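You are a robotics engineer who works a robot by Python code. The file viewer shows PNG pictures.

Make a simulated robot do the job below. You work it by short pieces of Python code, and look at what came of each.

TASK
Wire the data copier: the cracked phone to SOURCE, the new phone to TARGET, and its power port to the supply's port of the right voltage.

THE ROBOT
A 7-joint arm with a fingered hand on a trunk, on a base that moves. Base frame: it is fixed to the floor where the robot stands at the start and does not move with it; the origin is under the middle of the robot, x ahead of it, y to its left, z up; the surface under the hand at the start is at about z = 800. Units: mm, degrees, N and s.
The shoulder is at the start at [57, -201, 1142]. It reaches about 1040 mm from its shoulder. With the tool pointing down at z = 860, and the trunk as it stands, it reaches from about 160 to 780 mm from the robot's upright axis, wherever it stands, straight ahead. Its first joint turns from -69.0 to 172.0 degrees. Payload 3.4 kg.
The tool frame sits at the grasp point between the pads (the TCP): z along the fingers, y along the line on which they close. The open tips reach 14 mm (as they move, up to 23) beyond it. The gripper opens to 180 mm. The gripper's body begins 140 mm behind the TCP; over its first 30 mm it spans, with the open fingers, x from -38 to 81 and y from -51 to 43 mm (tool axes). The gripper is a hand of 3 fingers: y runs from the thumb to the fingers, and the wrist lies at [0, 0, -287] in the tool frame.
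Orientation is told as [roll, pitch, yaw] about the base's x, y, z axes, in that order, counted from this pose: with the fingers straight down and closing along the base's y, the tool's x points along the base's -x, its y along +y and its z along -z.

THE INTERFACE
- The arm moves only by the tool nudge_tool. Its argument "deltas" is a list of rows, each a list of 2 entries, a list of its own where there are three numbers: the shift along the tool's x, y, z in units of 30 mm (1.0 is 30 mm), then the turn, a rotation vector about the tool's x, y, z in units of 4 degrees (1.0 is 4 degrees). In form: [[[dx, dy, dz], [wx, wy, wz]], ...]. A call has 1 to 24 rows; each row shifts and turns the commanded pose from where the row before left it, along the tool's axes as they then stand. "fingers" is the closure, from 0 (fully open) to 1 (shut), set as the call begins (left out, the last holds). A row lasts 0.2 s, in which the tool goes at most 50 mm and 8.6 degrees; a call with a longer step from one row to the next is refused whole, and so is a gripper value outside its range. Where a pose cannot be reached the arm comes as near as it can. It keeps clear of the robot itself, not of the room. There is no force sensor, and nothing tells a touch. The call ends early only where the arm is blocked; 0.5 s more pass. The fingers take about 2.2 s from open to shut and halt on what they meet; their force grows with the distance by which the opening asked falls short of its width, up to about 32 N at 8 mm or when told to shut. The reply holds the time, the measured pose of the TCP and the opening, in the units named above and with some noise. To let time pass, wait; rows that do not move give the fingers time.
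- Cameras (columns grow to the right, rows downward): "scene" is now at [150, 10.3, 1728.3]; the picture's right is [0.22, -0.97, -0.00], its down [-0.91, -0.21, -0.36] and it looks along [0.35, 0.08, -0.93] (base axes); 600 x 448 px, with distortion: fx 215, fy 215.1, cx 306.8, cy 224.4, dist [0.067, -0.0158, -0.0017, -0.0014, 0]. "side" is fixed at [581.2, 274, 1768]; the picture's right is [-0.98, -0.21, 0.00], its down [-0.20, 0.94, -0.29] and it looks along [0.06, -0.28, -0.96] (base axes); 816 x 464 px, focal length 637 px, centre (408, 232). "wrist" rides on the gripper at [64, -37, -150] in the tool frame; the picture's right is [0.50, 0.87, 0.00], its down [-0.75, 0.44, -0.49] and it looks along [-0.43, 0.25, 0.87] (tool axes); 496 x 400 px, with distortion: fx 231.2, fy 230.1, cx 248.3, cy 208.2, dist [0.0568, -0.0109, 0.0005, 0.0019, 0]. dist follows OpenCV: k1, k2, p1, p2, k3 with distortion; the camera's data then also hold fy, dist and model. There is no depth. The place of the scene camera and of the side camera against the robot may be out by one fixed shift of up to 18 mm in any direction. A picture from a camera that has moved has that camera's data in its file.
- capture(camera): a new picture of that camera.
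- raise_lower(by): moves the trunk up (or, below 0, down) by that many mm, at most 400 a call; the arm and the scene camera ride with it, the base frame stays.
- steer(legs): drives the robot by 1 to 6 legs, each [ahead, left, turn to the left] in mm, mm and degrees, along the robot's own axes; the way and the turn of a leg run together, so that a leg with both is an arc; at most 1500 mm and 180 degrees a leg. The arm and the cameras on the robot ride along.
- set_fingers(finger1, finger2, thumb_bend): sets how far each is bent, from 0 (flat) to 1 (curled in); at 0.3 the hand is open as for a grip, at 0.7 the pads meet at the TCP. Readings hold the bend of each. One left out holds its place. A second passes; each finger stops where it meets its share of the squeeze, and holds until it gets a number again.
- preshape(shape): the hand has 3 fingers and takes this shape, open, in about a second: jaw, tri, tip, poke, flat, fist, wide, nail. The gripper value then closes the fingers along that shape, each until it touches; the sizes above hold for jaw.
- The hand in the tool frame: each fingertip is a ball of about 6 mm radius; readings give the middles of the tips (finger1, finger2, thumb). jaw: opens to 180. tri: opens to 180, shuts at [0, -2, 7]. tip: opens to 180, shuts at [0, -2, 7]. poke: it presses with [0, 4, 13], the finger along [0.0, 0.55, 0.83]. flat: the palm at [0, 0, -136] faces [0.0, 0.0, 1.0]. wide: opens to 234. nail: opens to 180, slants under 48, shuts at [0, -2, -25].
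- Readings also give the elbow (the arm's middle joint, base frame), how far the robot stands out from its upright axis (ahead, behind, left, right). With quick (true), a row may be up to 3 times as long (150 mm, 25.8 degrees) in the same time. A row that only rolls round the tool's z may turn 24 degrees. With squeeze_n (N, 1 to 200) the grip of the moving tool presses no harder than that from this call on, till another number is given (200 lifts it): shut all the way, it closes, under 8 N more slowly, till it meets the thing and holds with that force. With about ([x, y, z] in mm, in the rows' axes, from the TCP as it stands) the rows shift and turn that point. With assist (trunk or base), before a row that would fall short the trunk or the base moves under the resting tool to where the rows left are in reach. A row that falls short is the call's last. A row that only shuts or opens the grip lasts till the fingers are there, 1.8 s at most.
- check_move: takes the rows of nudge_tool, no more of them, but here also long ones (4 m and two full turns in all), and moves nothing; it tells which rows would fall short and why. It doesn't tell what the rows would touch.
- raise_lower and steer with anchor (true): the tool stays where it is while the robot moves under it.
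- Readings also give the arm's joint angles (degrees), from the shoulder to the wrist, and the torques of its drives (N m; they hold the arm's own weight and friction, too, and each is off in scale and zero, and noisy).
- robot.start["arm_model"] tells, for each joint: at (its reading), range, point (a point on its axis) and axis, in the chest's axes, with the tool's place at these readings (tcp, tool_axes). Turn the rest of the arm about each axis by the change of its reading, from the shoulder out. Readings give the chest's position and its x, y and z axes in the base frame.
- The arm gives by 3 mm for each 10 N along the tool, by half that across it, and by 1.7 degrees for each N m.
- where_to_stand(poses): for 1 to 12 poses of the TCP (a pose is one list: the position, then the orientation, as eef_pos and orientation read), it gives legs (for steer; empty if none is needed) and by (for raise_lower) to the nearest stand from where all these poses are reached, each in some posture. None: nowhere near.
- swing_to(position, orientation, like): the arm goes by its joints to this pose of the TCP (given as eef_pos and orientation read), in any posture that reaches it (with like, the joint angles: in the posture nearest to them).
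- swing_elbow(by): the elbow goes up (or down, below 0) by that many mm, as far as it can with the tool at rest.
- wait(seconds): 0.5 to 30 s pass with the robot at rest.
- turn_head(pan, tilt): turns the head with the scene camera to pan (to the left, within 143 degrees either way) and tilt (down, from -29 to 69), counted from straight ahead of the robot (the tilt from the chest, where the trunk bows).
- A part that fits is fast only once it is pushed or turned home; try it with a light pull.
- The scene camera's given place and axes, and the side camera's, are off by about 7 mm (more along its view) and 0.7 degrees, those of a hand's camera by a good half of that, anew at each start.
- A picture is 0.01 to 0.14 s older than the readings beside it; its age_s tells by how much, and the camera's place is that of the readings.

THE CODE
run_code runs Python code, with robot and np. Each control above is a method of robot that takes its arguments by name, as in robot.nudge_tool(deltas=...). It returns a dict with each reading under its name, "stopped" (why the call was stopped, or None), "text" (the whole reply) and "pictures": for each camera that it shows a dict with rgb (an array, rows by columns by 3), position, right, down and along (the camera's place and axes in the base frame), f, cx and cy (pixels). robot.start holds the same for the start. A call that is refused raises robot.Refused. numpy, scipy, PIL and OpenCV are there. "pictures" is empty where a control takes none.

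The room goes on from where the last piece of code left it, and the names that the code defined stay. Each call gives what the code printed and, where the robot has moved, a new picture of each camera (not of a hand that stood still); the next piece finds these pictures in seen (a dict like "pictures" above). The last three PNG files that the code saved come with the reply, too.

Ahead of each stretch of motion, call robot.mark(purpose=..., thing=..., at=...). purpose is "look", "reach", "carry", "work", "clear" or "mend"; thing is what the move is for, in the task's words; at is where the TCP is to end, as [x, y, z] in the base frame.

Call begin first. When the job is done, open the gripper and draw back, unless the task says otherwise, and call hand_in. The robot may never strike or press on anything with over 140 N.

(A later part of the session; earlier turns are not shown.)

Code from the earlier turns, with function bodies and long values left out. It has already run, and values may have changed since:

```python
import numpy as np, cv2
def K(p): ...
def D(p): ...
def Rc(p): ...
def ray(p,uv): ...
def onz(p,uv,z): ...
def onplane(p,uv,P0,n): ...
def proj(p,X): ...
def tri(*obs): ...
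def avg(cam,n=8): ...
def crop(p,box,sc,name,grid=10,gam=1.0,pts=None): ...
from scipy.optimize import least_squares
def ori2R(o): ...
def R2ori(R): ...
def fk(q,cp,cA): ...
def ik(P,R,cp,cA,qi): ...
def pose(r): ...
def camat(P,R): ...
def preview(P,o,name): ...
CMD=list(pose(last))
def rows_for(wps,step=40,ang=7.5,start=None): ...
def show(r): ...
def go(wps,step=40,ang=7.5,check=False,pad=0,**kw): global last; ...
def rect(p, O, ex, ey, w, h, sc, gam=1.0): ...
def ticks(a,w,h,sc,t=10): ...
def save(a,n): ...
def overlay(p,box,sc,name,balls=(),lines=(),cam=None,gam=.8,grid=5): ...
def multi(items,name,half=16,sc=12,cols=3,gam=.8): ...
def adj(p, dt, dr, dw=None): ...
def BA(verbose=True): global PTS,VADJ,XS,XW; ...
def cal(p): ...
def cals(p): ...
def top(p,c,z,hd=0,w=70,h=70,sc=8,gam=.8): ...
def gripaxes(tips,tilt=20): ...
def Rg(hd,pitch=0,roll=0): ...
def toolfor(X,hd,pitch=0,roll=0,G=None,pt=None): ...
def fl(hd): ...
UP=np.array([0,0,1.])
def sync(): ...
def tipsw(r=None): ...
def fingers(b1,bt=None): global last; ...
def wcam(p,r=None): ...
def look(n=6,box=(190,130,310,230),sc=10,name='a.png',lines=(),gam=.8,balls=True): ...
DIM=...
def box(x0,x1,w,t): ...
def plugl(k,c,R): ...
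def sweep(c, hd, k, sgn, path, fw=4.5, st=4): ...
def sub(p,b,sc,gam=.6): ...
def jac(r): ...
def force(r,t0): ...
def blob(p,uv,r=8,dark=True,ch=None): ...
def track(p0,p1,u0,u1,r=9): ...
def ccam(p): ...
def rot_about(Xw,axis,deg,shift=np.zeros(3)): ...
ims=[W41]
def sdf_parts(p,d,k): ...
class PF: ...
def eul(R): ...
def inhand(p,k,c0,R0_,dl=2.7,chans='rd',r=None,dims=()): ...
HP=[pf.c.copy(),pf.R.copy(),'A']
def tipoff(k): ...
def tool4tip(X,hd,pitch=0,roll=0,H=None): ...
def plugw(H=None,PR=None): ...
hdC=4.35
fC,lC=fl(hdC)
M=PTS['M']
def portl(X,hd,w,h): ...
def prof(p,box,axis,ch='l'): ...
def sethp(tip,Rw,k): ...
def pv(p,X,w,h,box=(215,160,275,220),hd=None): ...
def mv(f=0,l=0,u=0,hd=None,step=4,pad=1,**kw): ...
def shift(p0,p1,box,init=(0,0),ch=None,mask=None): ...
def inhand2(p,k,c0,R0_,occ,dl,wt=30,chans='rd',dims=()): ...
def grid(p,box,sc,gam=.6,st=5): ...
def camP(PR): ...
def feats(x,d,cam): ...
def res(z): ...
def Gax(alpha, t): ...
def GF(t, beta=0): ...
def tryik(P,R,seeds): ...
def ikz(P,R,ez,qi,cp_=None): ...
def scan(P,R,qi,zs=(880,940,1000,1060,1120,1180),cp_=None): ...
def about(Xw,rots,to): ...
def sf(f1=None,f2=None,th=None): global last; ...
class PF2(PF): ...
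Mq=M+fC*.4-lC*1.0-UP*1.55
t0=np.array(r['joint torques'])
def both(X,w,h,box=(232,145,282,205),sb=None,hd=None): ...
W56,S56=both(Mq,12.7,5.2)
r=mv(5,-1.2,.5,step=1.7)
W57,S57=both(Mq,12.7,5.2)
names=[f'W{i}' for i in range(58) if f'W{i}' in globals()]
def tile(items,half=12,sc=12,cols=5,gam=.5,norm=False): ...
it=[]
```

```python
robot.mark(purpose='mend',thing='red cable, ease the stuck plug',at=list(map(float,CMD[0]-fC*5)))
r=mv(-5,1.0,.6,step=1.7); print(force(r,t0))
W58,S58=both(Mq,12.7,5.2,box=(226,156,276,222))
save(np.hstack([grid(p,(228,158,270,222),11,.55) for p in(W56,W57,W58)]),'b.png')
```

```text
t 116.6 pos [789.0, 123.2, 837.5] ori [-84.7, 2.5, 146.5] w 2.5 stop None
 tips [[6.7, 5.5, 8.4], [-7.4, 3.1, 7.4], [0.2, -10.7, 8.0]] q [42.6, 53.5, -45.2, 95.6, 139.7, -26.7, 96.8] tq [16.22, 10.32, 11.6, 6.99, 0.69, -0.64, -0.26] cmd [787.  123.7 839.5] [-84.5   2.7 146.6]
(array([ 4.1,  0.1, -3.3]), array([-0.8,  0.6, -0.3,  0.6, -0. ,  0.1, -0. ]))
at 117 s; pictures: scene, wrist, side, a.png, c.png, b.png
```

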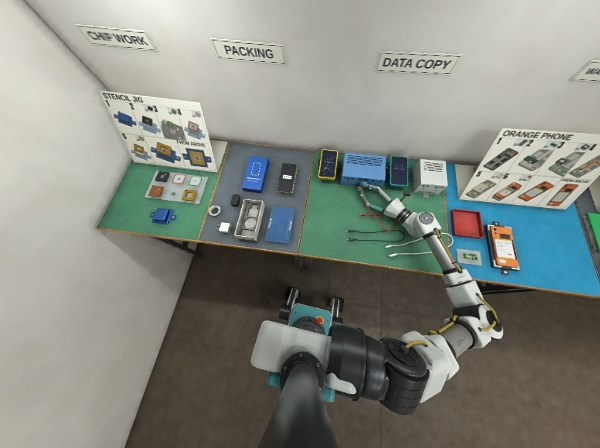

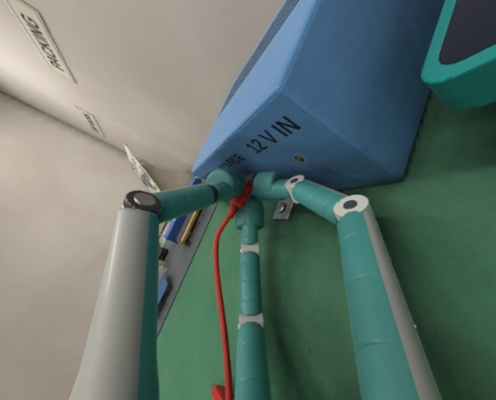

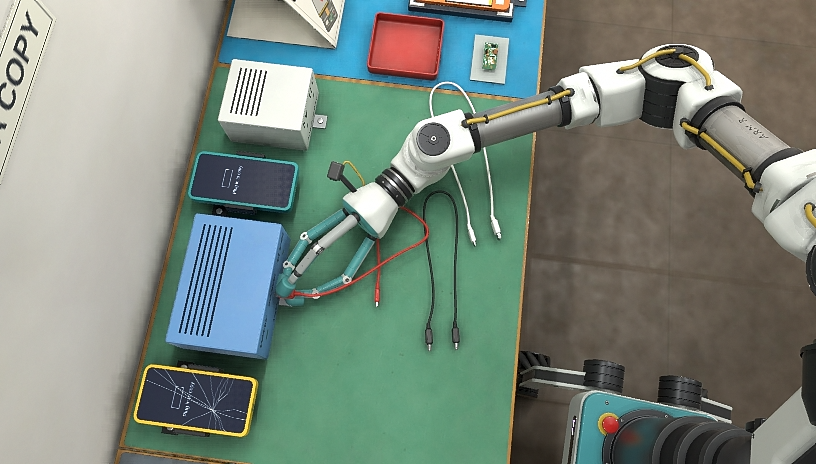

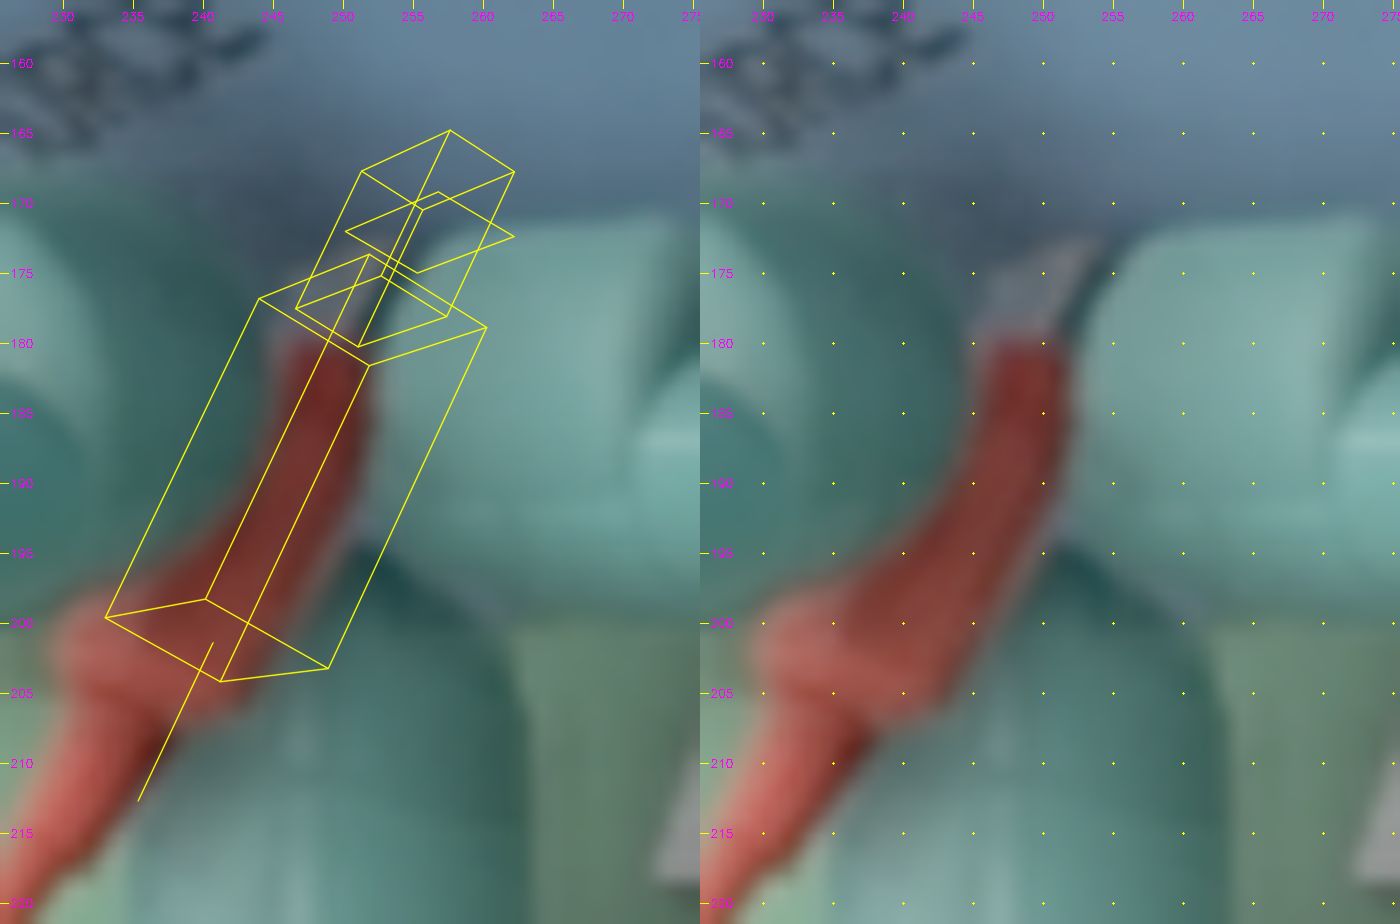

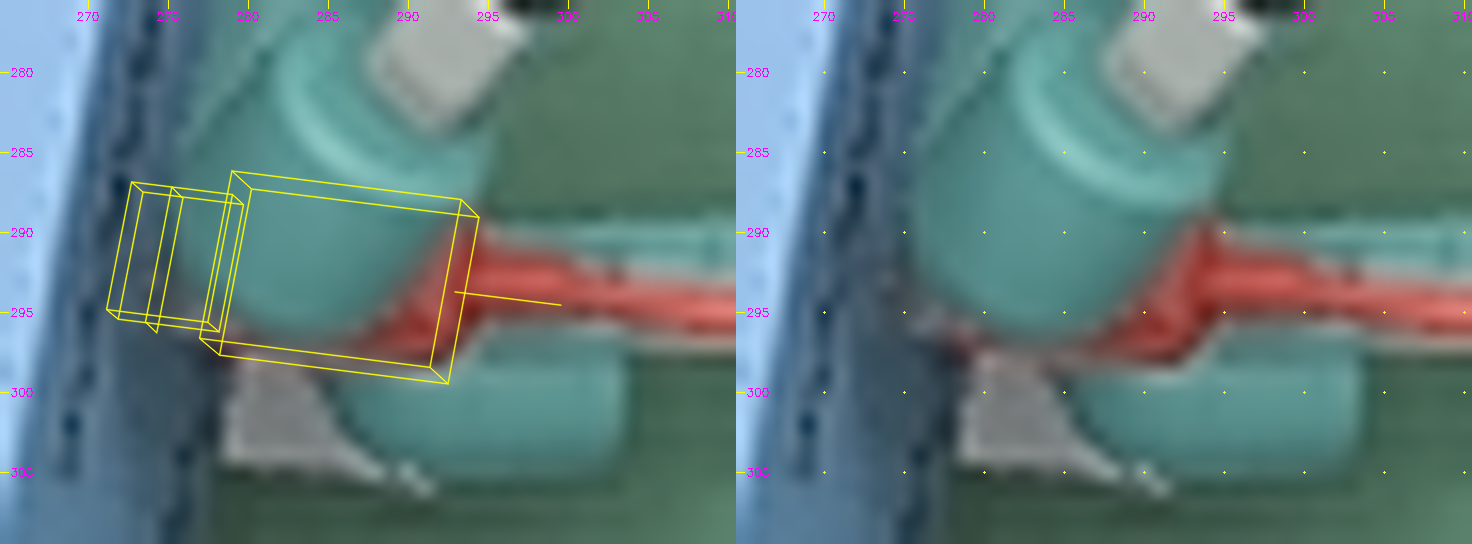

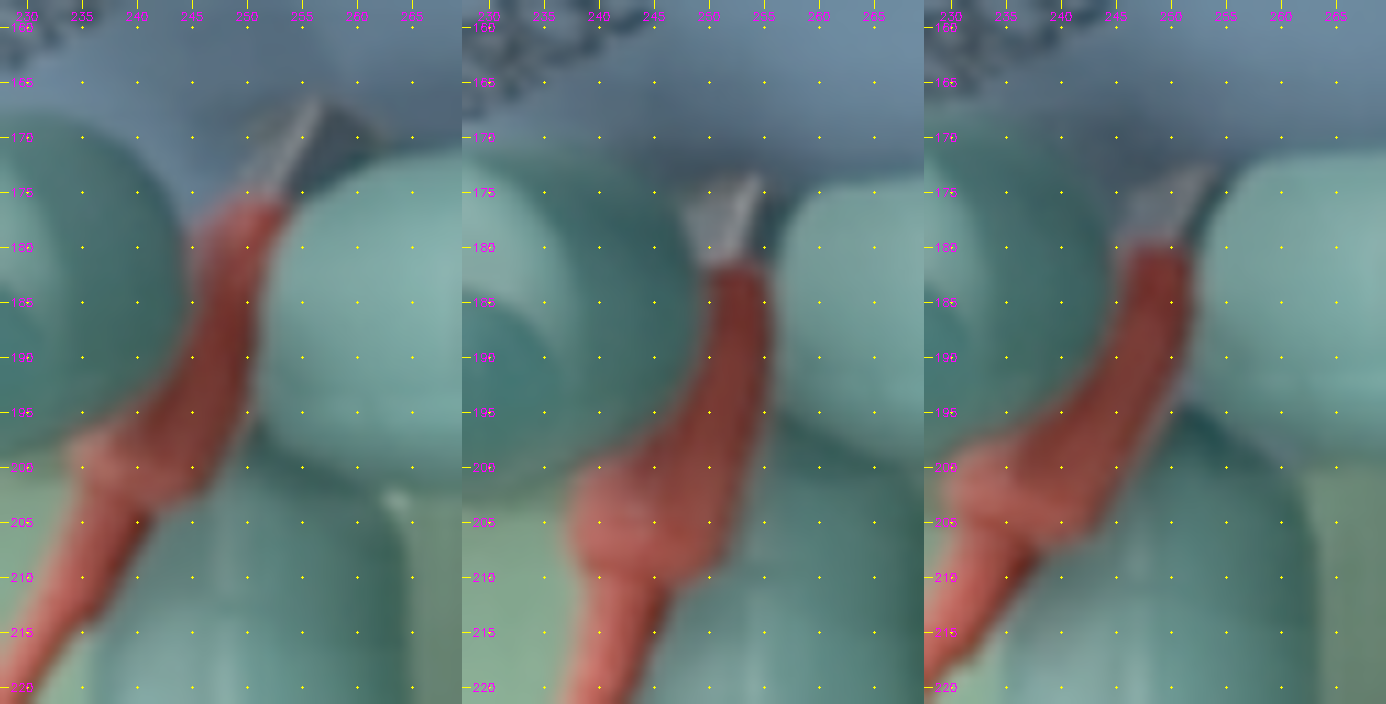

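```python
robot.mark(purpose='mend',thing='red cable, slide the grip to the rear of the plug',at=list(map(float,CMD[0]-fC*5+lC*2-UP*2)))
r=mv(1.5,0.5,-2.5,step=1.5,pad=3,squeeze_n=1.5); print(force(r,t0),r['bend'])
W59,S59=both(Mq,12.7,5.2,box=(226,156,276,222))
```

```text
t 117.6 pos [788.1, 124.5, 836.4] ori [-84.8, 2.6, 146.7] w 3.0 stop None
 tips [[7.2, 4.3, 9.6], [-6.6, 3.6, 8.5], [0.5, -12.6, 8.3]] q [42.3, 53.0, -45.0, 95.0, 139.7, -27.3, 96.3] tq [16.06, 9.04, 11.4, 4.65, 0.31, 0.06, -0.33] cmd [788.5 124.3 837. ] [-84.5   2.7 146.6]
(array([-0.8, -1.4, -0.2]), array([-0.4, -0.1,  0.2, -0.1,  0. , -0. , -0.1])) [0.69, 0.69, 0.68]
at 118 s; pictures: scene, wrist, side, a.png, c.png
```

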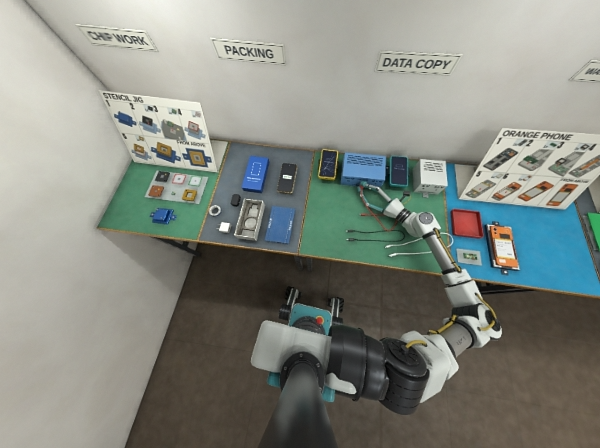

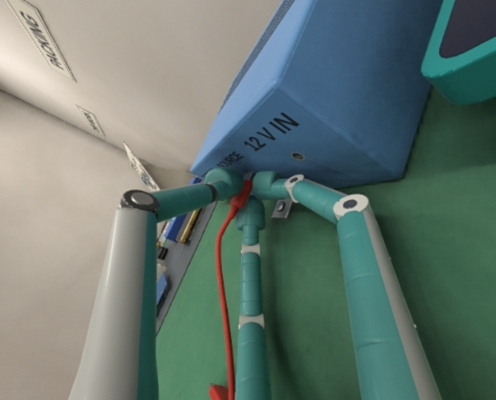

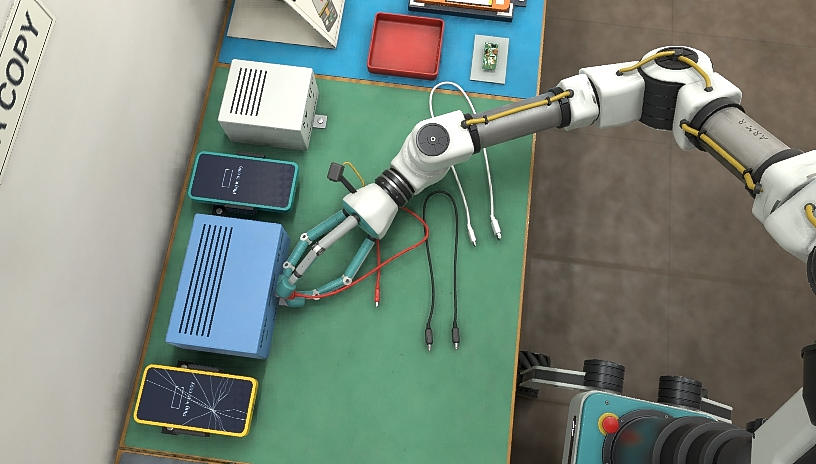

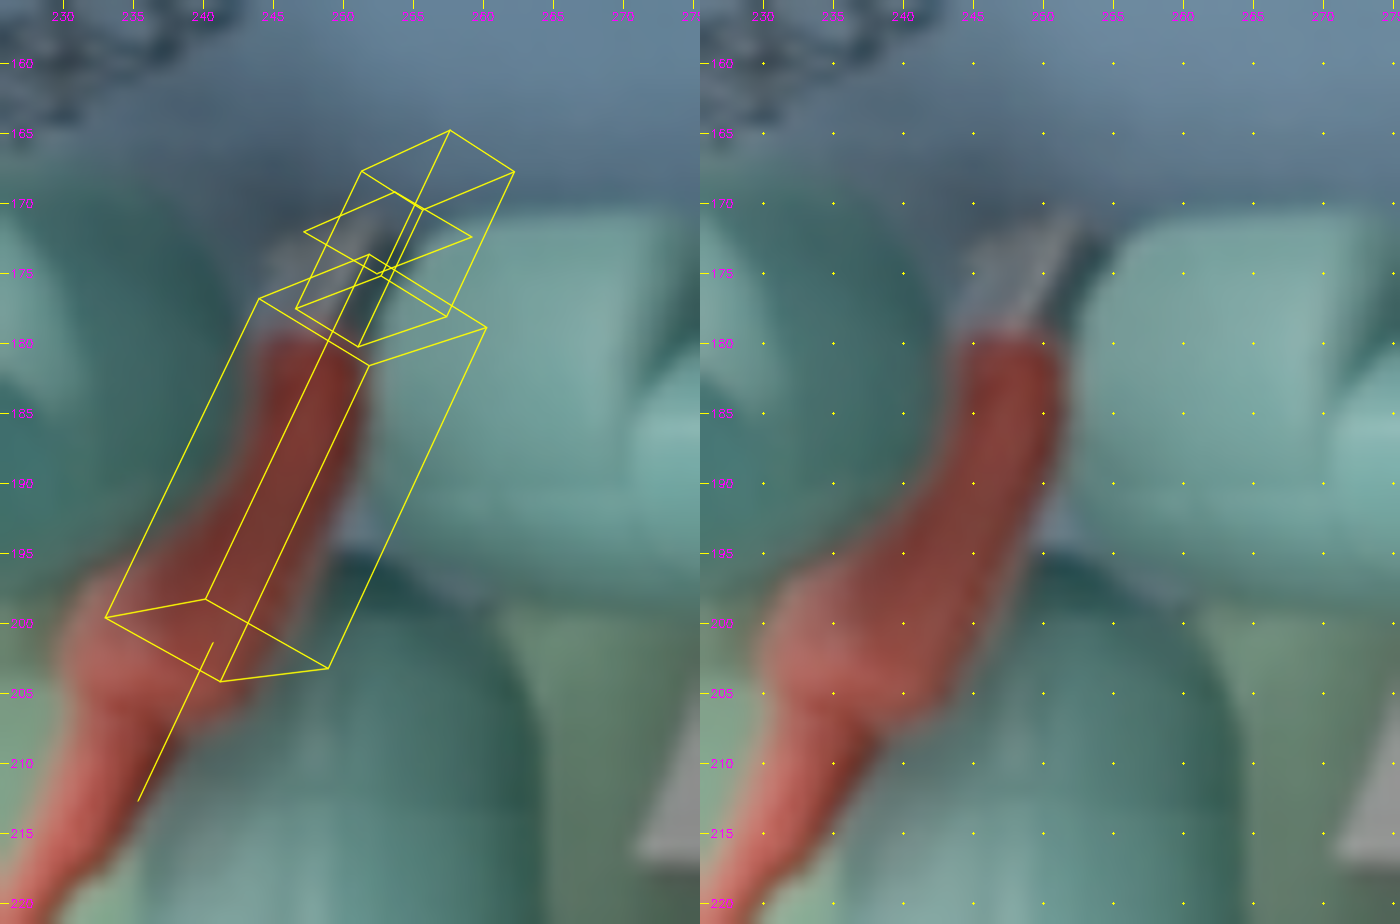

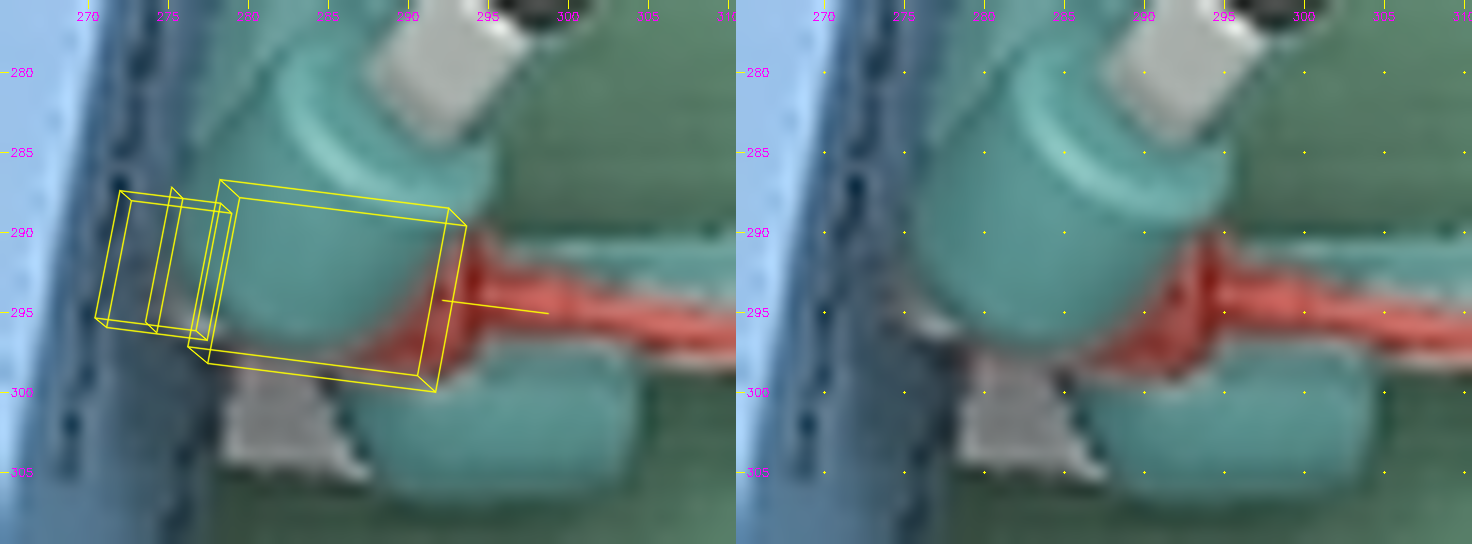

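```python
sf(th=.66)
r=mv(-6,2.3,-.5,step=2,squeeze_n=200); print(force(r,t0),r['bend'])
W60,S60=both(Mq,12.7,5.2,box=(226,156,276,222))
```

```text
bend [0.69, 0.69, 0.67] tips [[7.2, 4.3, 9.6], [-6.8, 3.3, 8.4], [0.3, -16.9, 8.5]] pos [788.1, 124.5, 835.9] [-84.8, 2.6, 146.7] None
t 120.0 pos [780.8, 126.8, 835.4] ori [-84.8, 2.6, 146.7] w 7.5 stop None
 tips [[8.3, 4.6, 9.5], [-6.8, 3.3, 8.4], [-0.4, -18.7, 7.7]] q [41.7, 53.7, -45.0, 96.5, 139.8, -26.3, 96.3] tq [15.7, 10.71, 11.25, 5.29, 0.36, 0.07, -0.25] cmd [782.3 126.1 836.5] [-84.5   2.7 146.6]
(array([ 0.8,  0.2, -1.2]), array([-0.9,  0.7, -0.4,  0.6,  0. ,  0.1, -0. ])) [0.69, 0.69, 0.66]
at 120 s; pictures: scene, wrist, side, a.png, c.png
```

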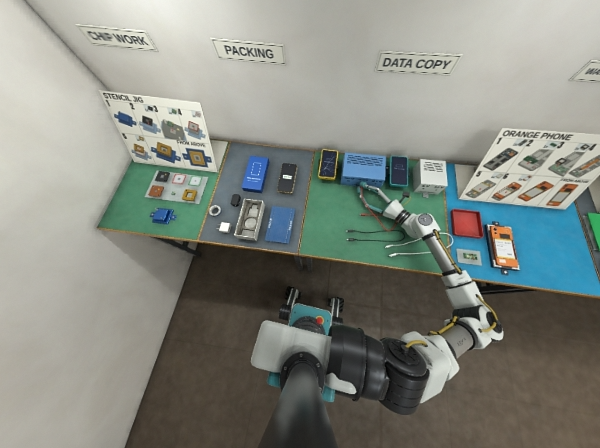

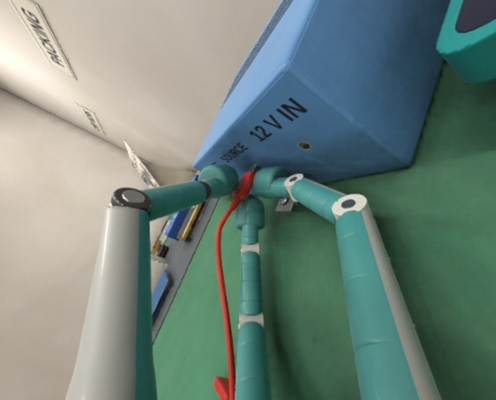

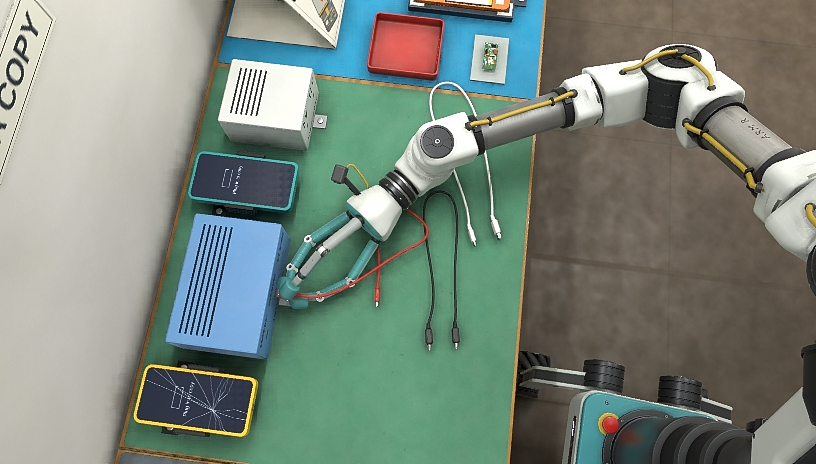

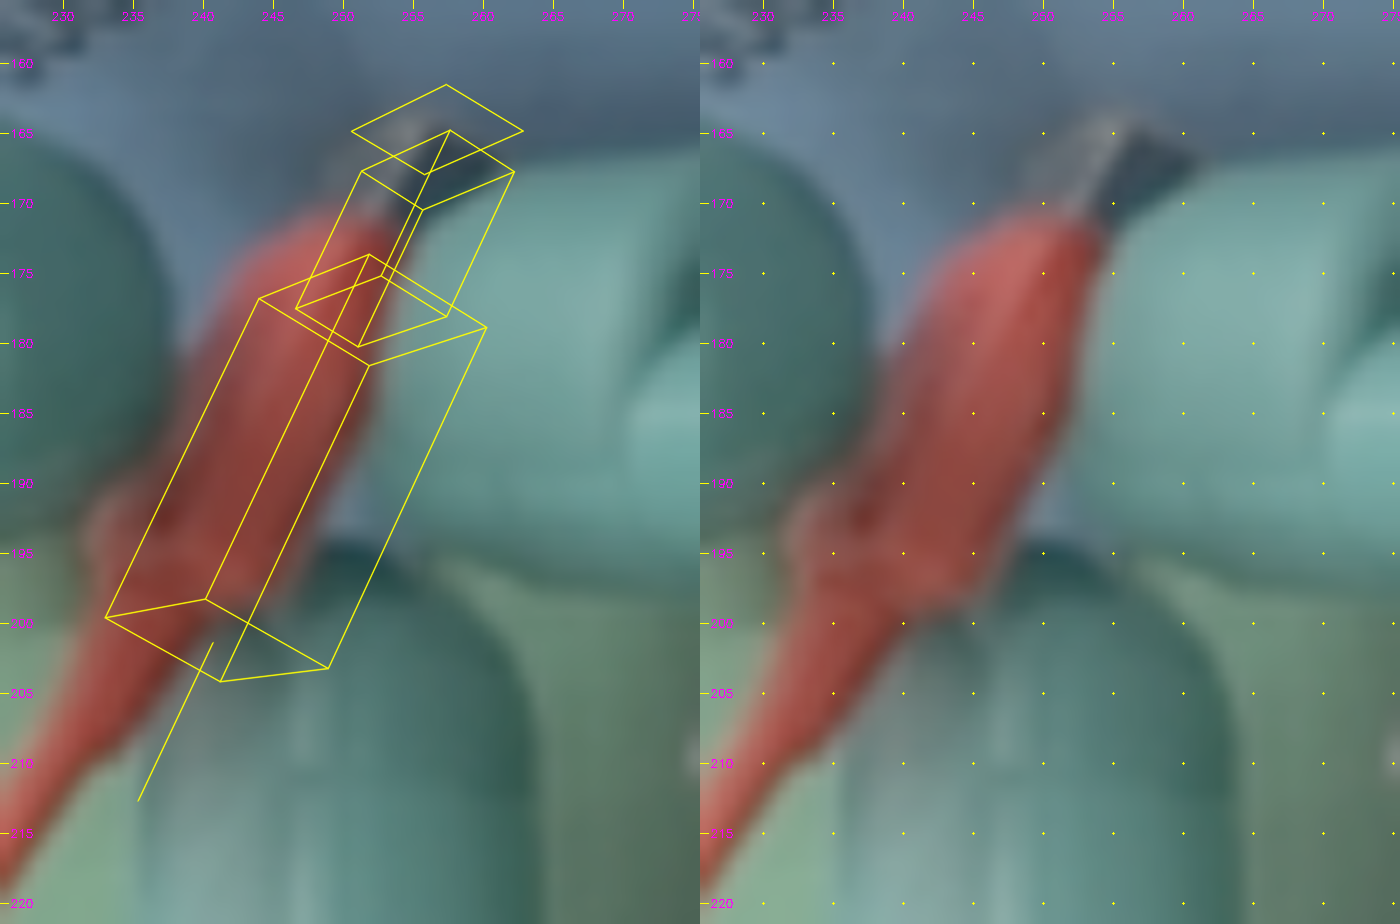

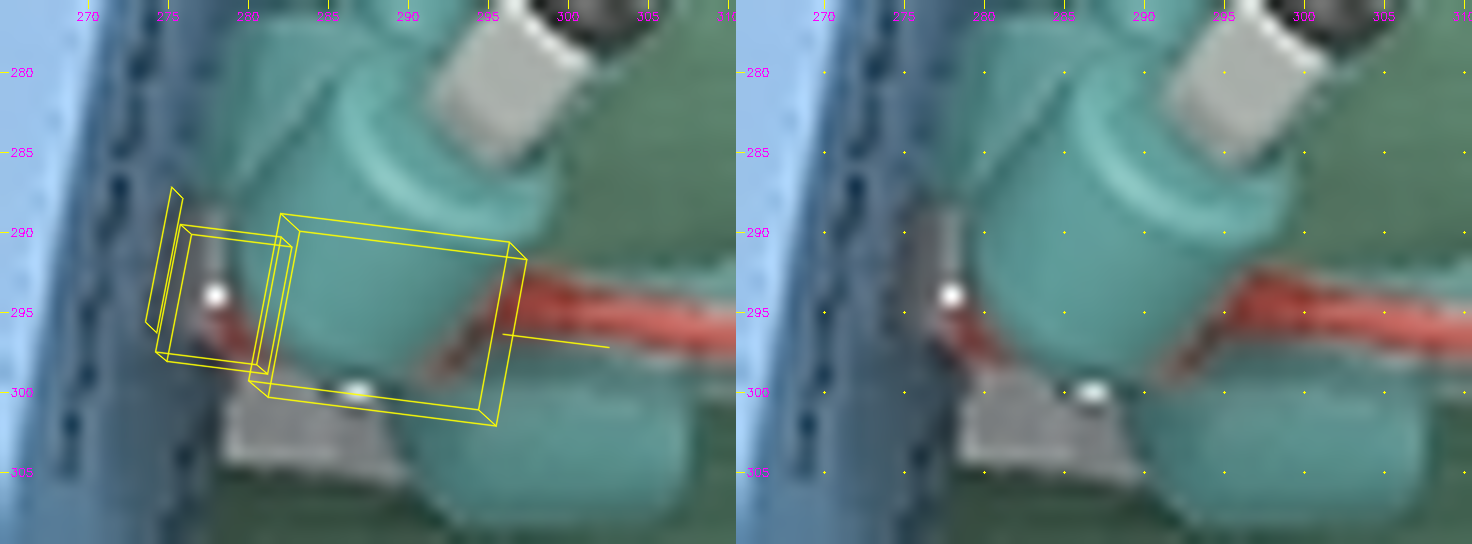

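```python
robot.mark(purpose='work',thing='red cable, push the plug home in SOURCE',at=list(map(float,CMD[0]+fC*11+UP*3)))
r=sf(.75,.75,.76); print(force(r,t0),r['grip_width'])
W61,S61=both(Mq,12.7,5.2,box=(226,156,276,222))
```

```text
bend [0.68, 0.71, 0.68] tips [[9.3, 7.3, 8.5], [0.1, 9.4, 5.1], [-0.3, -5.6, 4.8]] pos [780.7, 126.9, 835.6] [-84.8, 2.6, 146.7] None
(array([0.4, 0.1, 0.8]), array([-0.3,  0.2, -0.2,  0.2,  0. ,  0. , -0. ])) 1.9
at 121 s; pictures: scene, wrist, side, a.png, c.png
```

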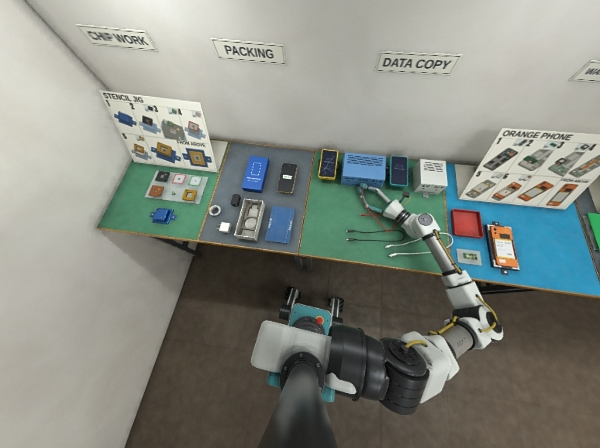

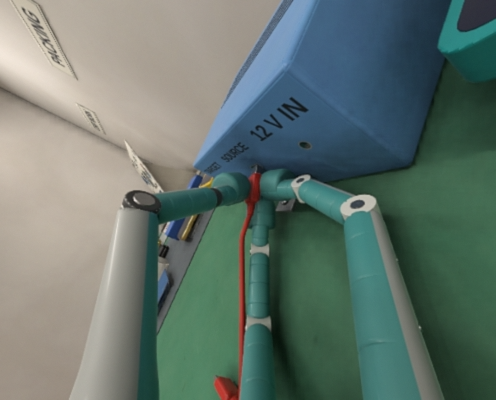

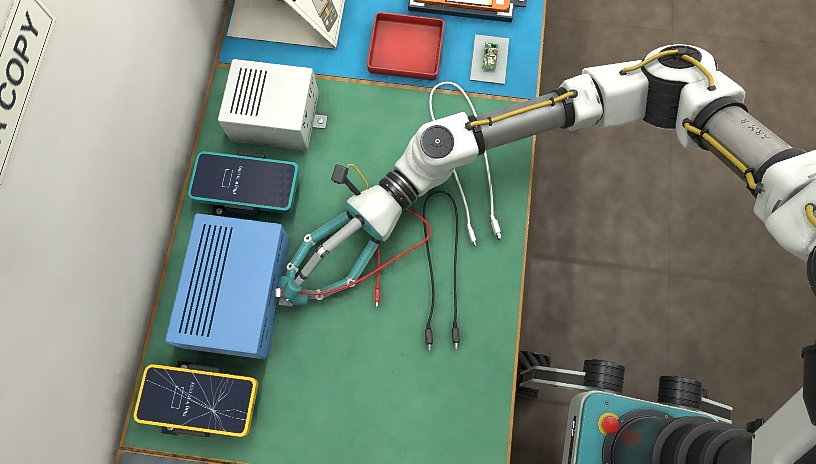

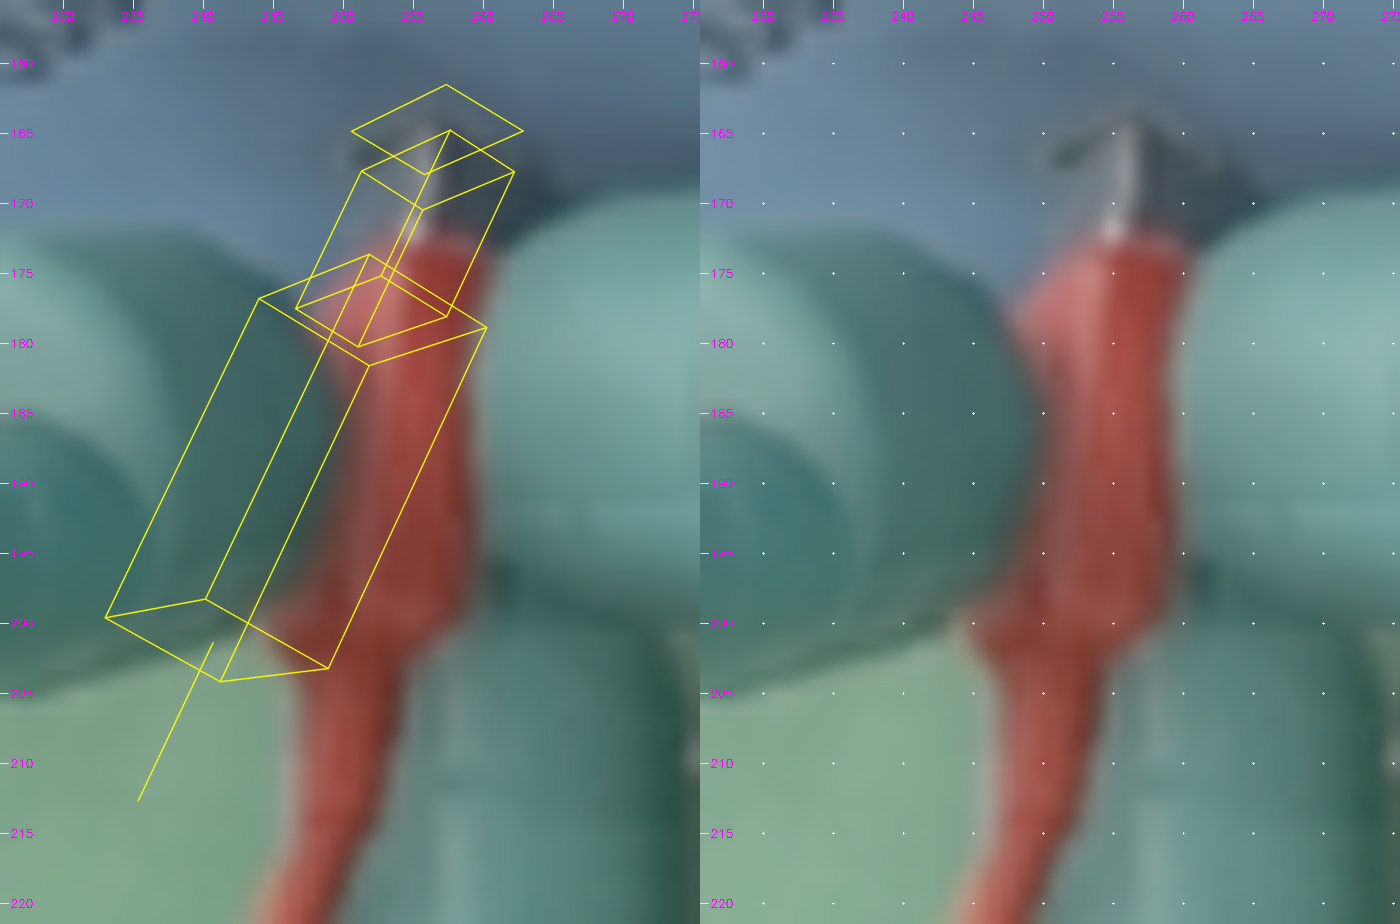

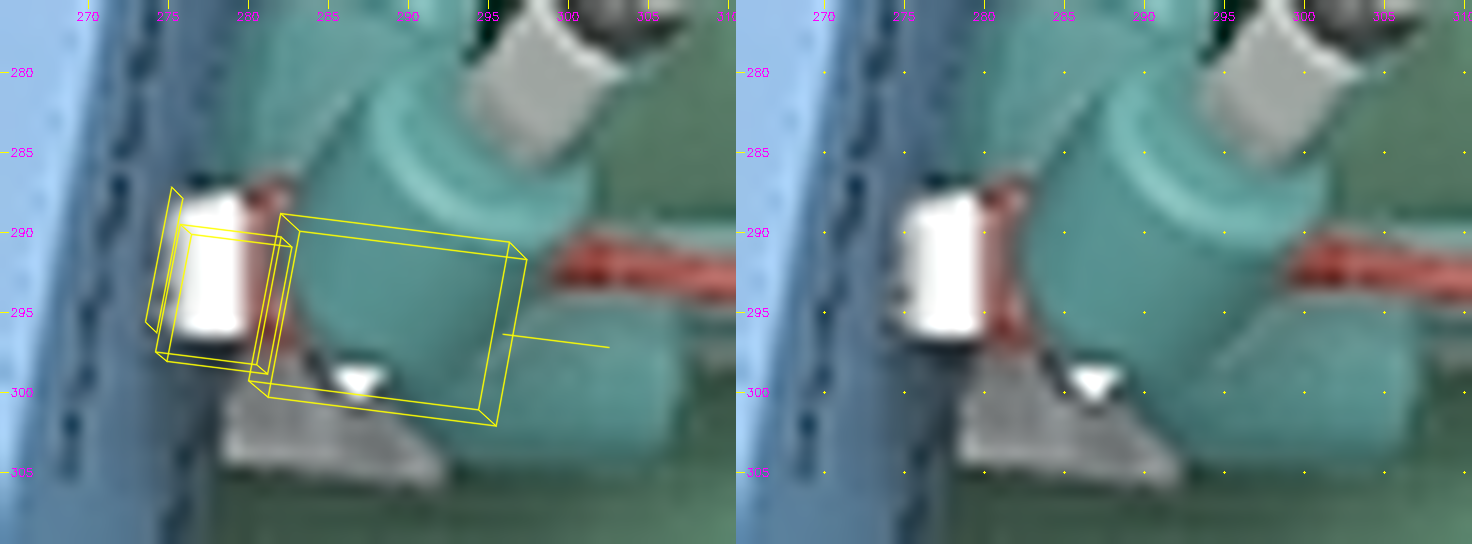

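```python
def hoff(W,obs,prior=2.):
    # true hand offset from CMD, from known points seen in the wrist picture
    q=ccam(W)
    f=lambda d:np.r_[np.concatenate([(proj(q,X-d)-np.array(u))/.3 for X,u in obs]),d/prior]
    s=least_squares(f,np.zeros(3)); return s.x,s.fun
def shifted(q,d): q=dict(q); q['position']=q['position']+d; return q
def fitplug(k,wc,sc,wp=(),wl=(),sp=(),sl=(),x0=None,prior=None):
    # wp/sp: (local point, px); wl/sl: (local point a, local point b, px)
    def pl(x): R=Rg(*x[3:6]); return (lambda a:x[:3]+R@(np.array(a,float)-[tipoff(k),0,0]))
    def f(x):
        T=pl(x); o=[]
        for cam,pp,ll in((wc,wp,wl),(sc,sp,sl)):
            for a,u in pp: o+=list((proj(cam,T(a))-np.array(u))/.6)
            for a,b,u in ll:
                A,B=proj(cam,[T(a),T(b)]); d=(B-A)/np.linalg.norm(B-A); e=np.array(u)-A; o.append((d[0]*e[1]-d[1]*e[0])/.4)
        return np.r_[o,prior(x)]
    s=least_squares(f,np.array(x0,float)); print('tip',s.x[:3],'hd,pitch,roll',s.x[3:],'sd',np.sqrt(np.diag(np.linalg.inv(s.jac.T@s.jac))),'res',s.fun.round(1)); return s.x
bP=blob(W61,(305.5,145),r=8); print(bP,blob(W60,(305.5,145),r=8))
d61,e=hoff(W61,[(PTS['P'],bP),(M+np.array(-lC*6.35+UP*2.6),(256.2,163.8))]); print(d61,e)
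wc=shifted(ccam(W61),d61); sc=cals(S61)
L2=DIM['A']['L']/2
ax=((0,0,0),(-20,0,0)); se=((L2,-5.7,1.95),(L2+8,-5.7,1.95)); be=((-L2,-7.1,3.3),(L2,-7.1,3.3))
x61=fitplug('A',wc,sc,wp=[((-L2-10,0,0),(249,215.3)),((L2,-7.1,3.3),(254.8,172.6))],wl=[(*ax,(250.6,205)),(*se,(256.1,166)),(*se,(255.3,171.5)),(*be,(251.3,197))],
  sl=[(*ax,(302,292.4)),((L2,0,0),(L2+8,0,0),(277.5,292.2)),((L2,-5,4),(L2,5,4),(279.8,292))],x0=[*M,10,15,0],prior=lambda x:[x[5]/4])
print((x61[:3]-M)@np.array([fC,lC,UP]).T)
Rw=Rg(*x61[3:]); L=plugl('A',x61[:3]-Rw[:,0]*tipoff('A'),Rw)+portl(M,hdC,12.7,5.2)
overlay(W61,(226,156,276,222),14,'a.png',[],L,cam=wc,gam=.6); overlay(S61,(265,276,311,310),16,'c.png',[],L,cam=sc)
```

```text
[303.66 144.41] [304.65 145.52]
[1.43 1.16 1.3 ] [ 0.03  0.65 -0.1  -1.03  0.71  0.58  0.65]
tip [809.4  136.   841.94] hd,pitch,roll [13.69 12.5  -1.48] sd [0.32 0.63 0.49 1.27 0.89 2.41] res [ 0.3 -0.8 -0.5 -0.6 -0.4 -0.1 -0.4 -0.2 -0.4  0.2  1.7 -0.4]
[1.17 0.25 0.35]
at 121 s; pictures: a.png, c.png
```

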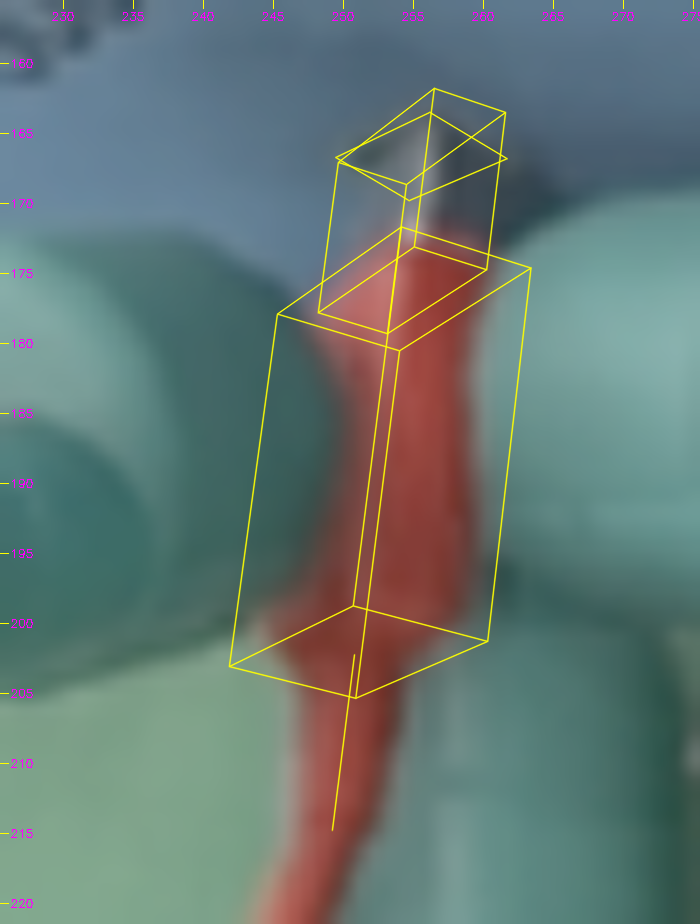

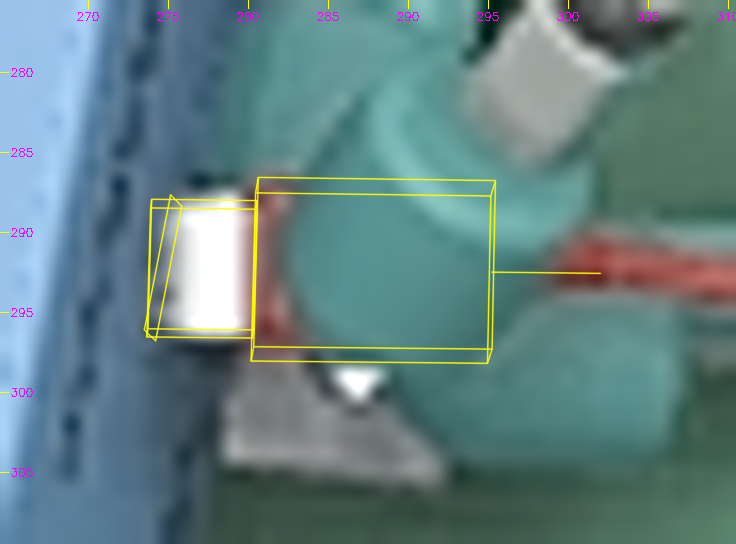

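```python
Mq=M-d61
sethp(x61[:3]-d61,Rg(*x61[3:5],0),'A'); tp,e=plugw(); print(tp-Mq,e,HP[0])
w1=tool4tip(Mq+fC*1.7+UP*.2,hdC+.5,0,0); w2=tool4tip(Mq+fC*6.5+UP*.2-lC*.3,hdC+.5,0,0)
r=go([w1+(3,),w2+(1.6,)],ang=3,pad=1); print(force(r,t0),r['elbow'])
W62,S62=both(Mq,12.7,5.2,box=(226,156,276,222))
```

```text
[1.15 0.34 0.35] [13.69 12.5   0.  ] [ 3.14 -0.26  6.9 ]
t 123.2 pos [784.2, 130.1, 841.4] ori [-75.5, -5.8, 137.9] w 1.3 stop None
 tips [[7.9, 9.3, 8.5], [-1.4, 11.7, 4.3], [0.7, -4.8, 3.8]] q [75.8, 61.7, -89.7, 108.4, 132.2, -0.8, 127.6] tq [17.47, 4.34, 12.27, -2.35, -0.58, 1.63, -0.2] cmd [786.4 130.  842.3] [-75.4  -5.8 137.5]
(array([-24. , -10.9,  11.7]), array([ 1.8, -0.3,  1.4, -1. , -0.3, -0.3,  0. ])) [332.2, -277.6, 1065.4]
at 123 s; pictures: scene, wrist, side, a.png, c.png
```

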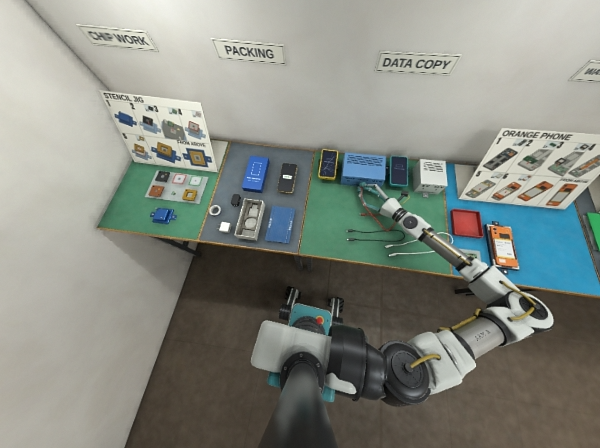

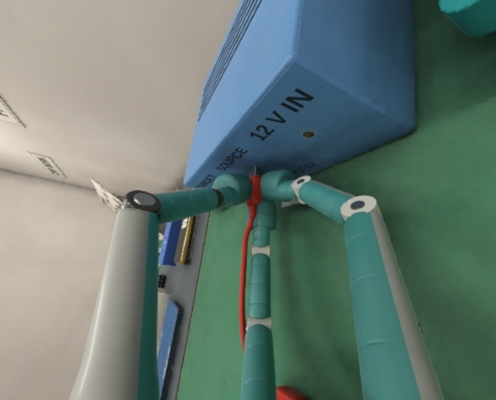

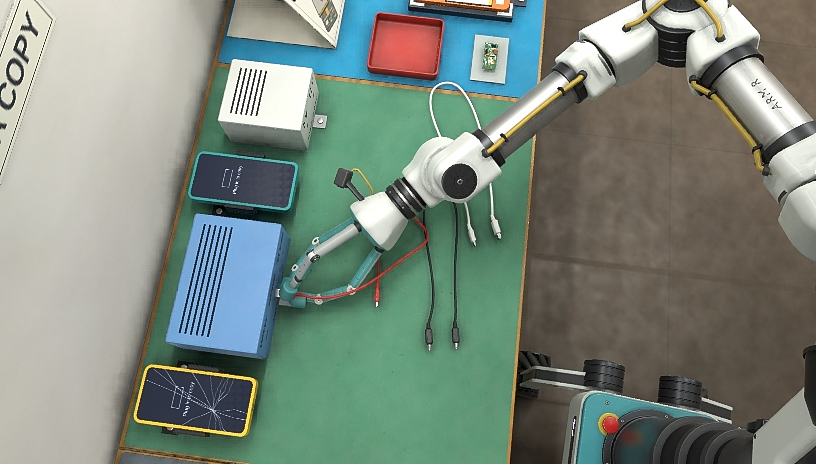

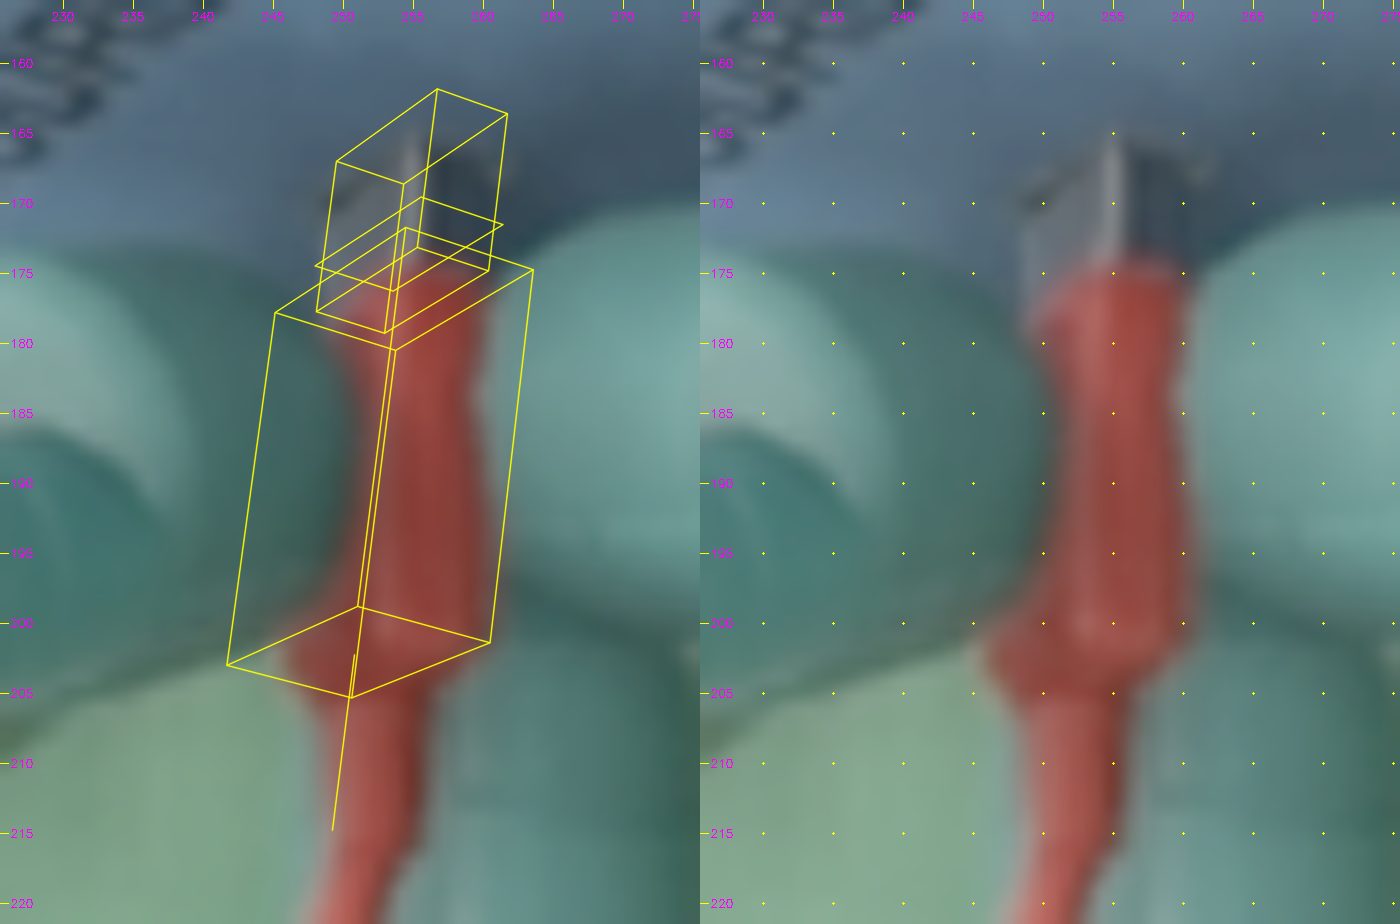

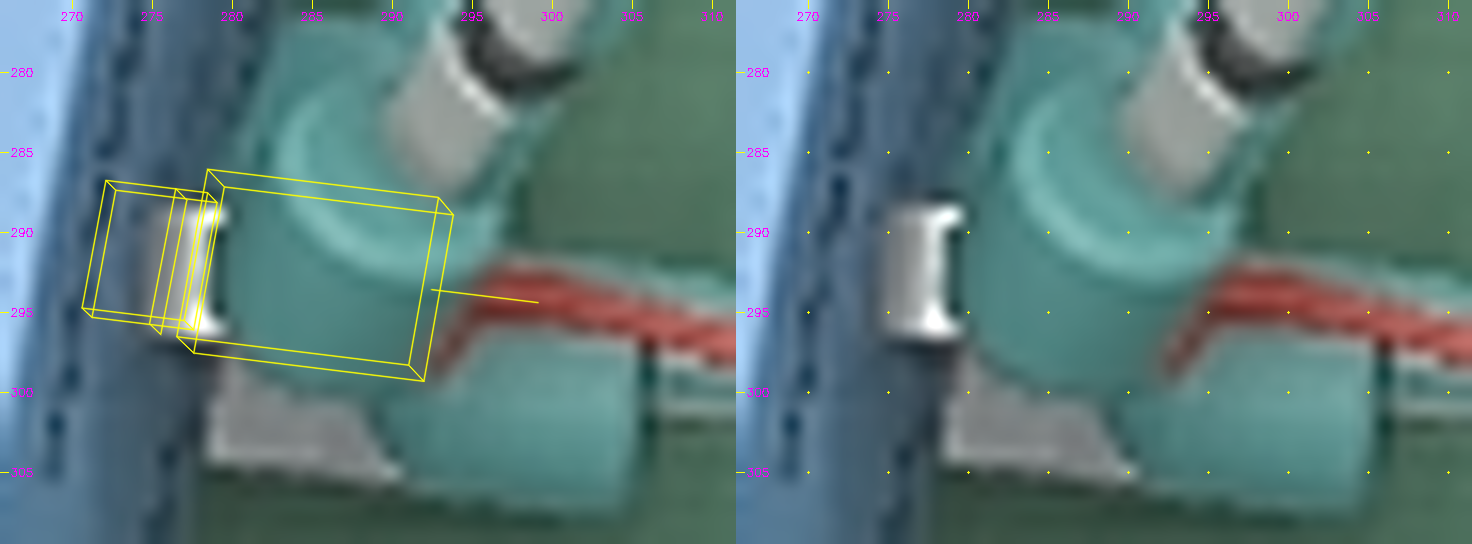

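```python
from scipy.ndimage import map_coordinates
def across(p,a,b,ss,half=13):
    a=np.array(a,float); d=np.array(b,float)-a; n=np.linalg.norm(d); d/=n; e=np.array([-d[1],d[0]]); ts=np.arange(-half,half+.01,.25); out=[]
    ch=(p['f32'][...,0]-p['f32'][...,1]); nrm=ch/(p['f32'][...,0]+p['f32'][...,1]+10)
    for s in ss:
        U=a+d*s+ts[:,None]*e; v=map_coordinates(ch,[U[:,1],U[:,0]],order=1); out.append(v)
    return ts,np.array(out)
import matplotlib; matplotlib.use('Agg'); import matplotlib.pyplot as plt
cases={'W52':((236.5,199),(247,172)),'W54':((240,201),(252,176)),'W56':((239.5,201),(251,176)),'W59':((236,204.5),(248,179)),'W60':((238.5,197),(249,171)),'W61':((252,200.5),(255.5,173)),'W62':((253.5,203),(255.5,175))}
ims=[]
for nm,(a,b) in cases.items():
    p=globals()[nm]; a=np.array(a); d=np.array(b)-a; d/=np.linalg.norm(d); e=np.array([-d[1],d[0]]); sc_=9
    X,Y=np.meshgrid(np.arange(-12,12,1/sc_),np.arange(44,-18,-1/sc_)); U=a+X[...,None]*e+Y[...,None]*d
    im=cv2.remap(p['f32'],U[...,0].astype(np.float32),U[...,1].astype(np.float32),cv2.INTER_CUBIC); im=(255*np.clip(im/255,0,1)**.5).astype(np.uint8).copy()
    for x in range(-10,11,5):
        for y in range(-15,44,5): cv2.circle(im,(int((x+12)*sc_),int((44-y)*sc_)),1,(255,255,0),-1)
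    cv2.putText(im,nm,(4,14),0,.5,(255,255,0),1); ims.append(im)
save(np.hstack(ims),'a.png')
```

```text
Traceback (most recent call last):
  File "code109", line 8, in <module>
    import matplotlib; matplotlib.use('Agg'); import matplotlib.pyplot as plt
    ^^^^^^^^^^^^^^^^^
ModuleNotFoundError: No module named 'matplotlib'
at 123 s; pictures: none, as the robot has not moved
```

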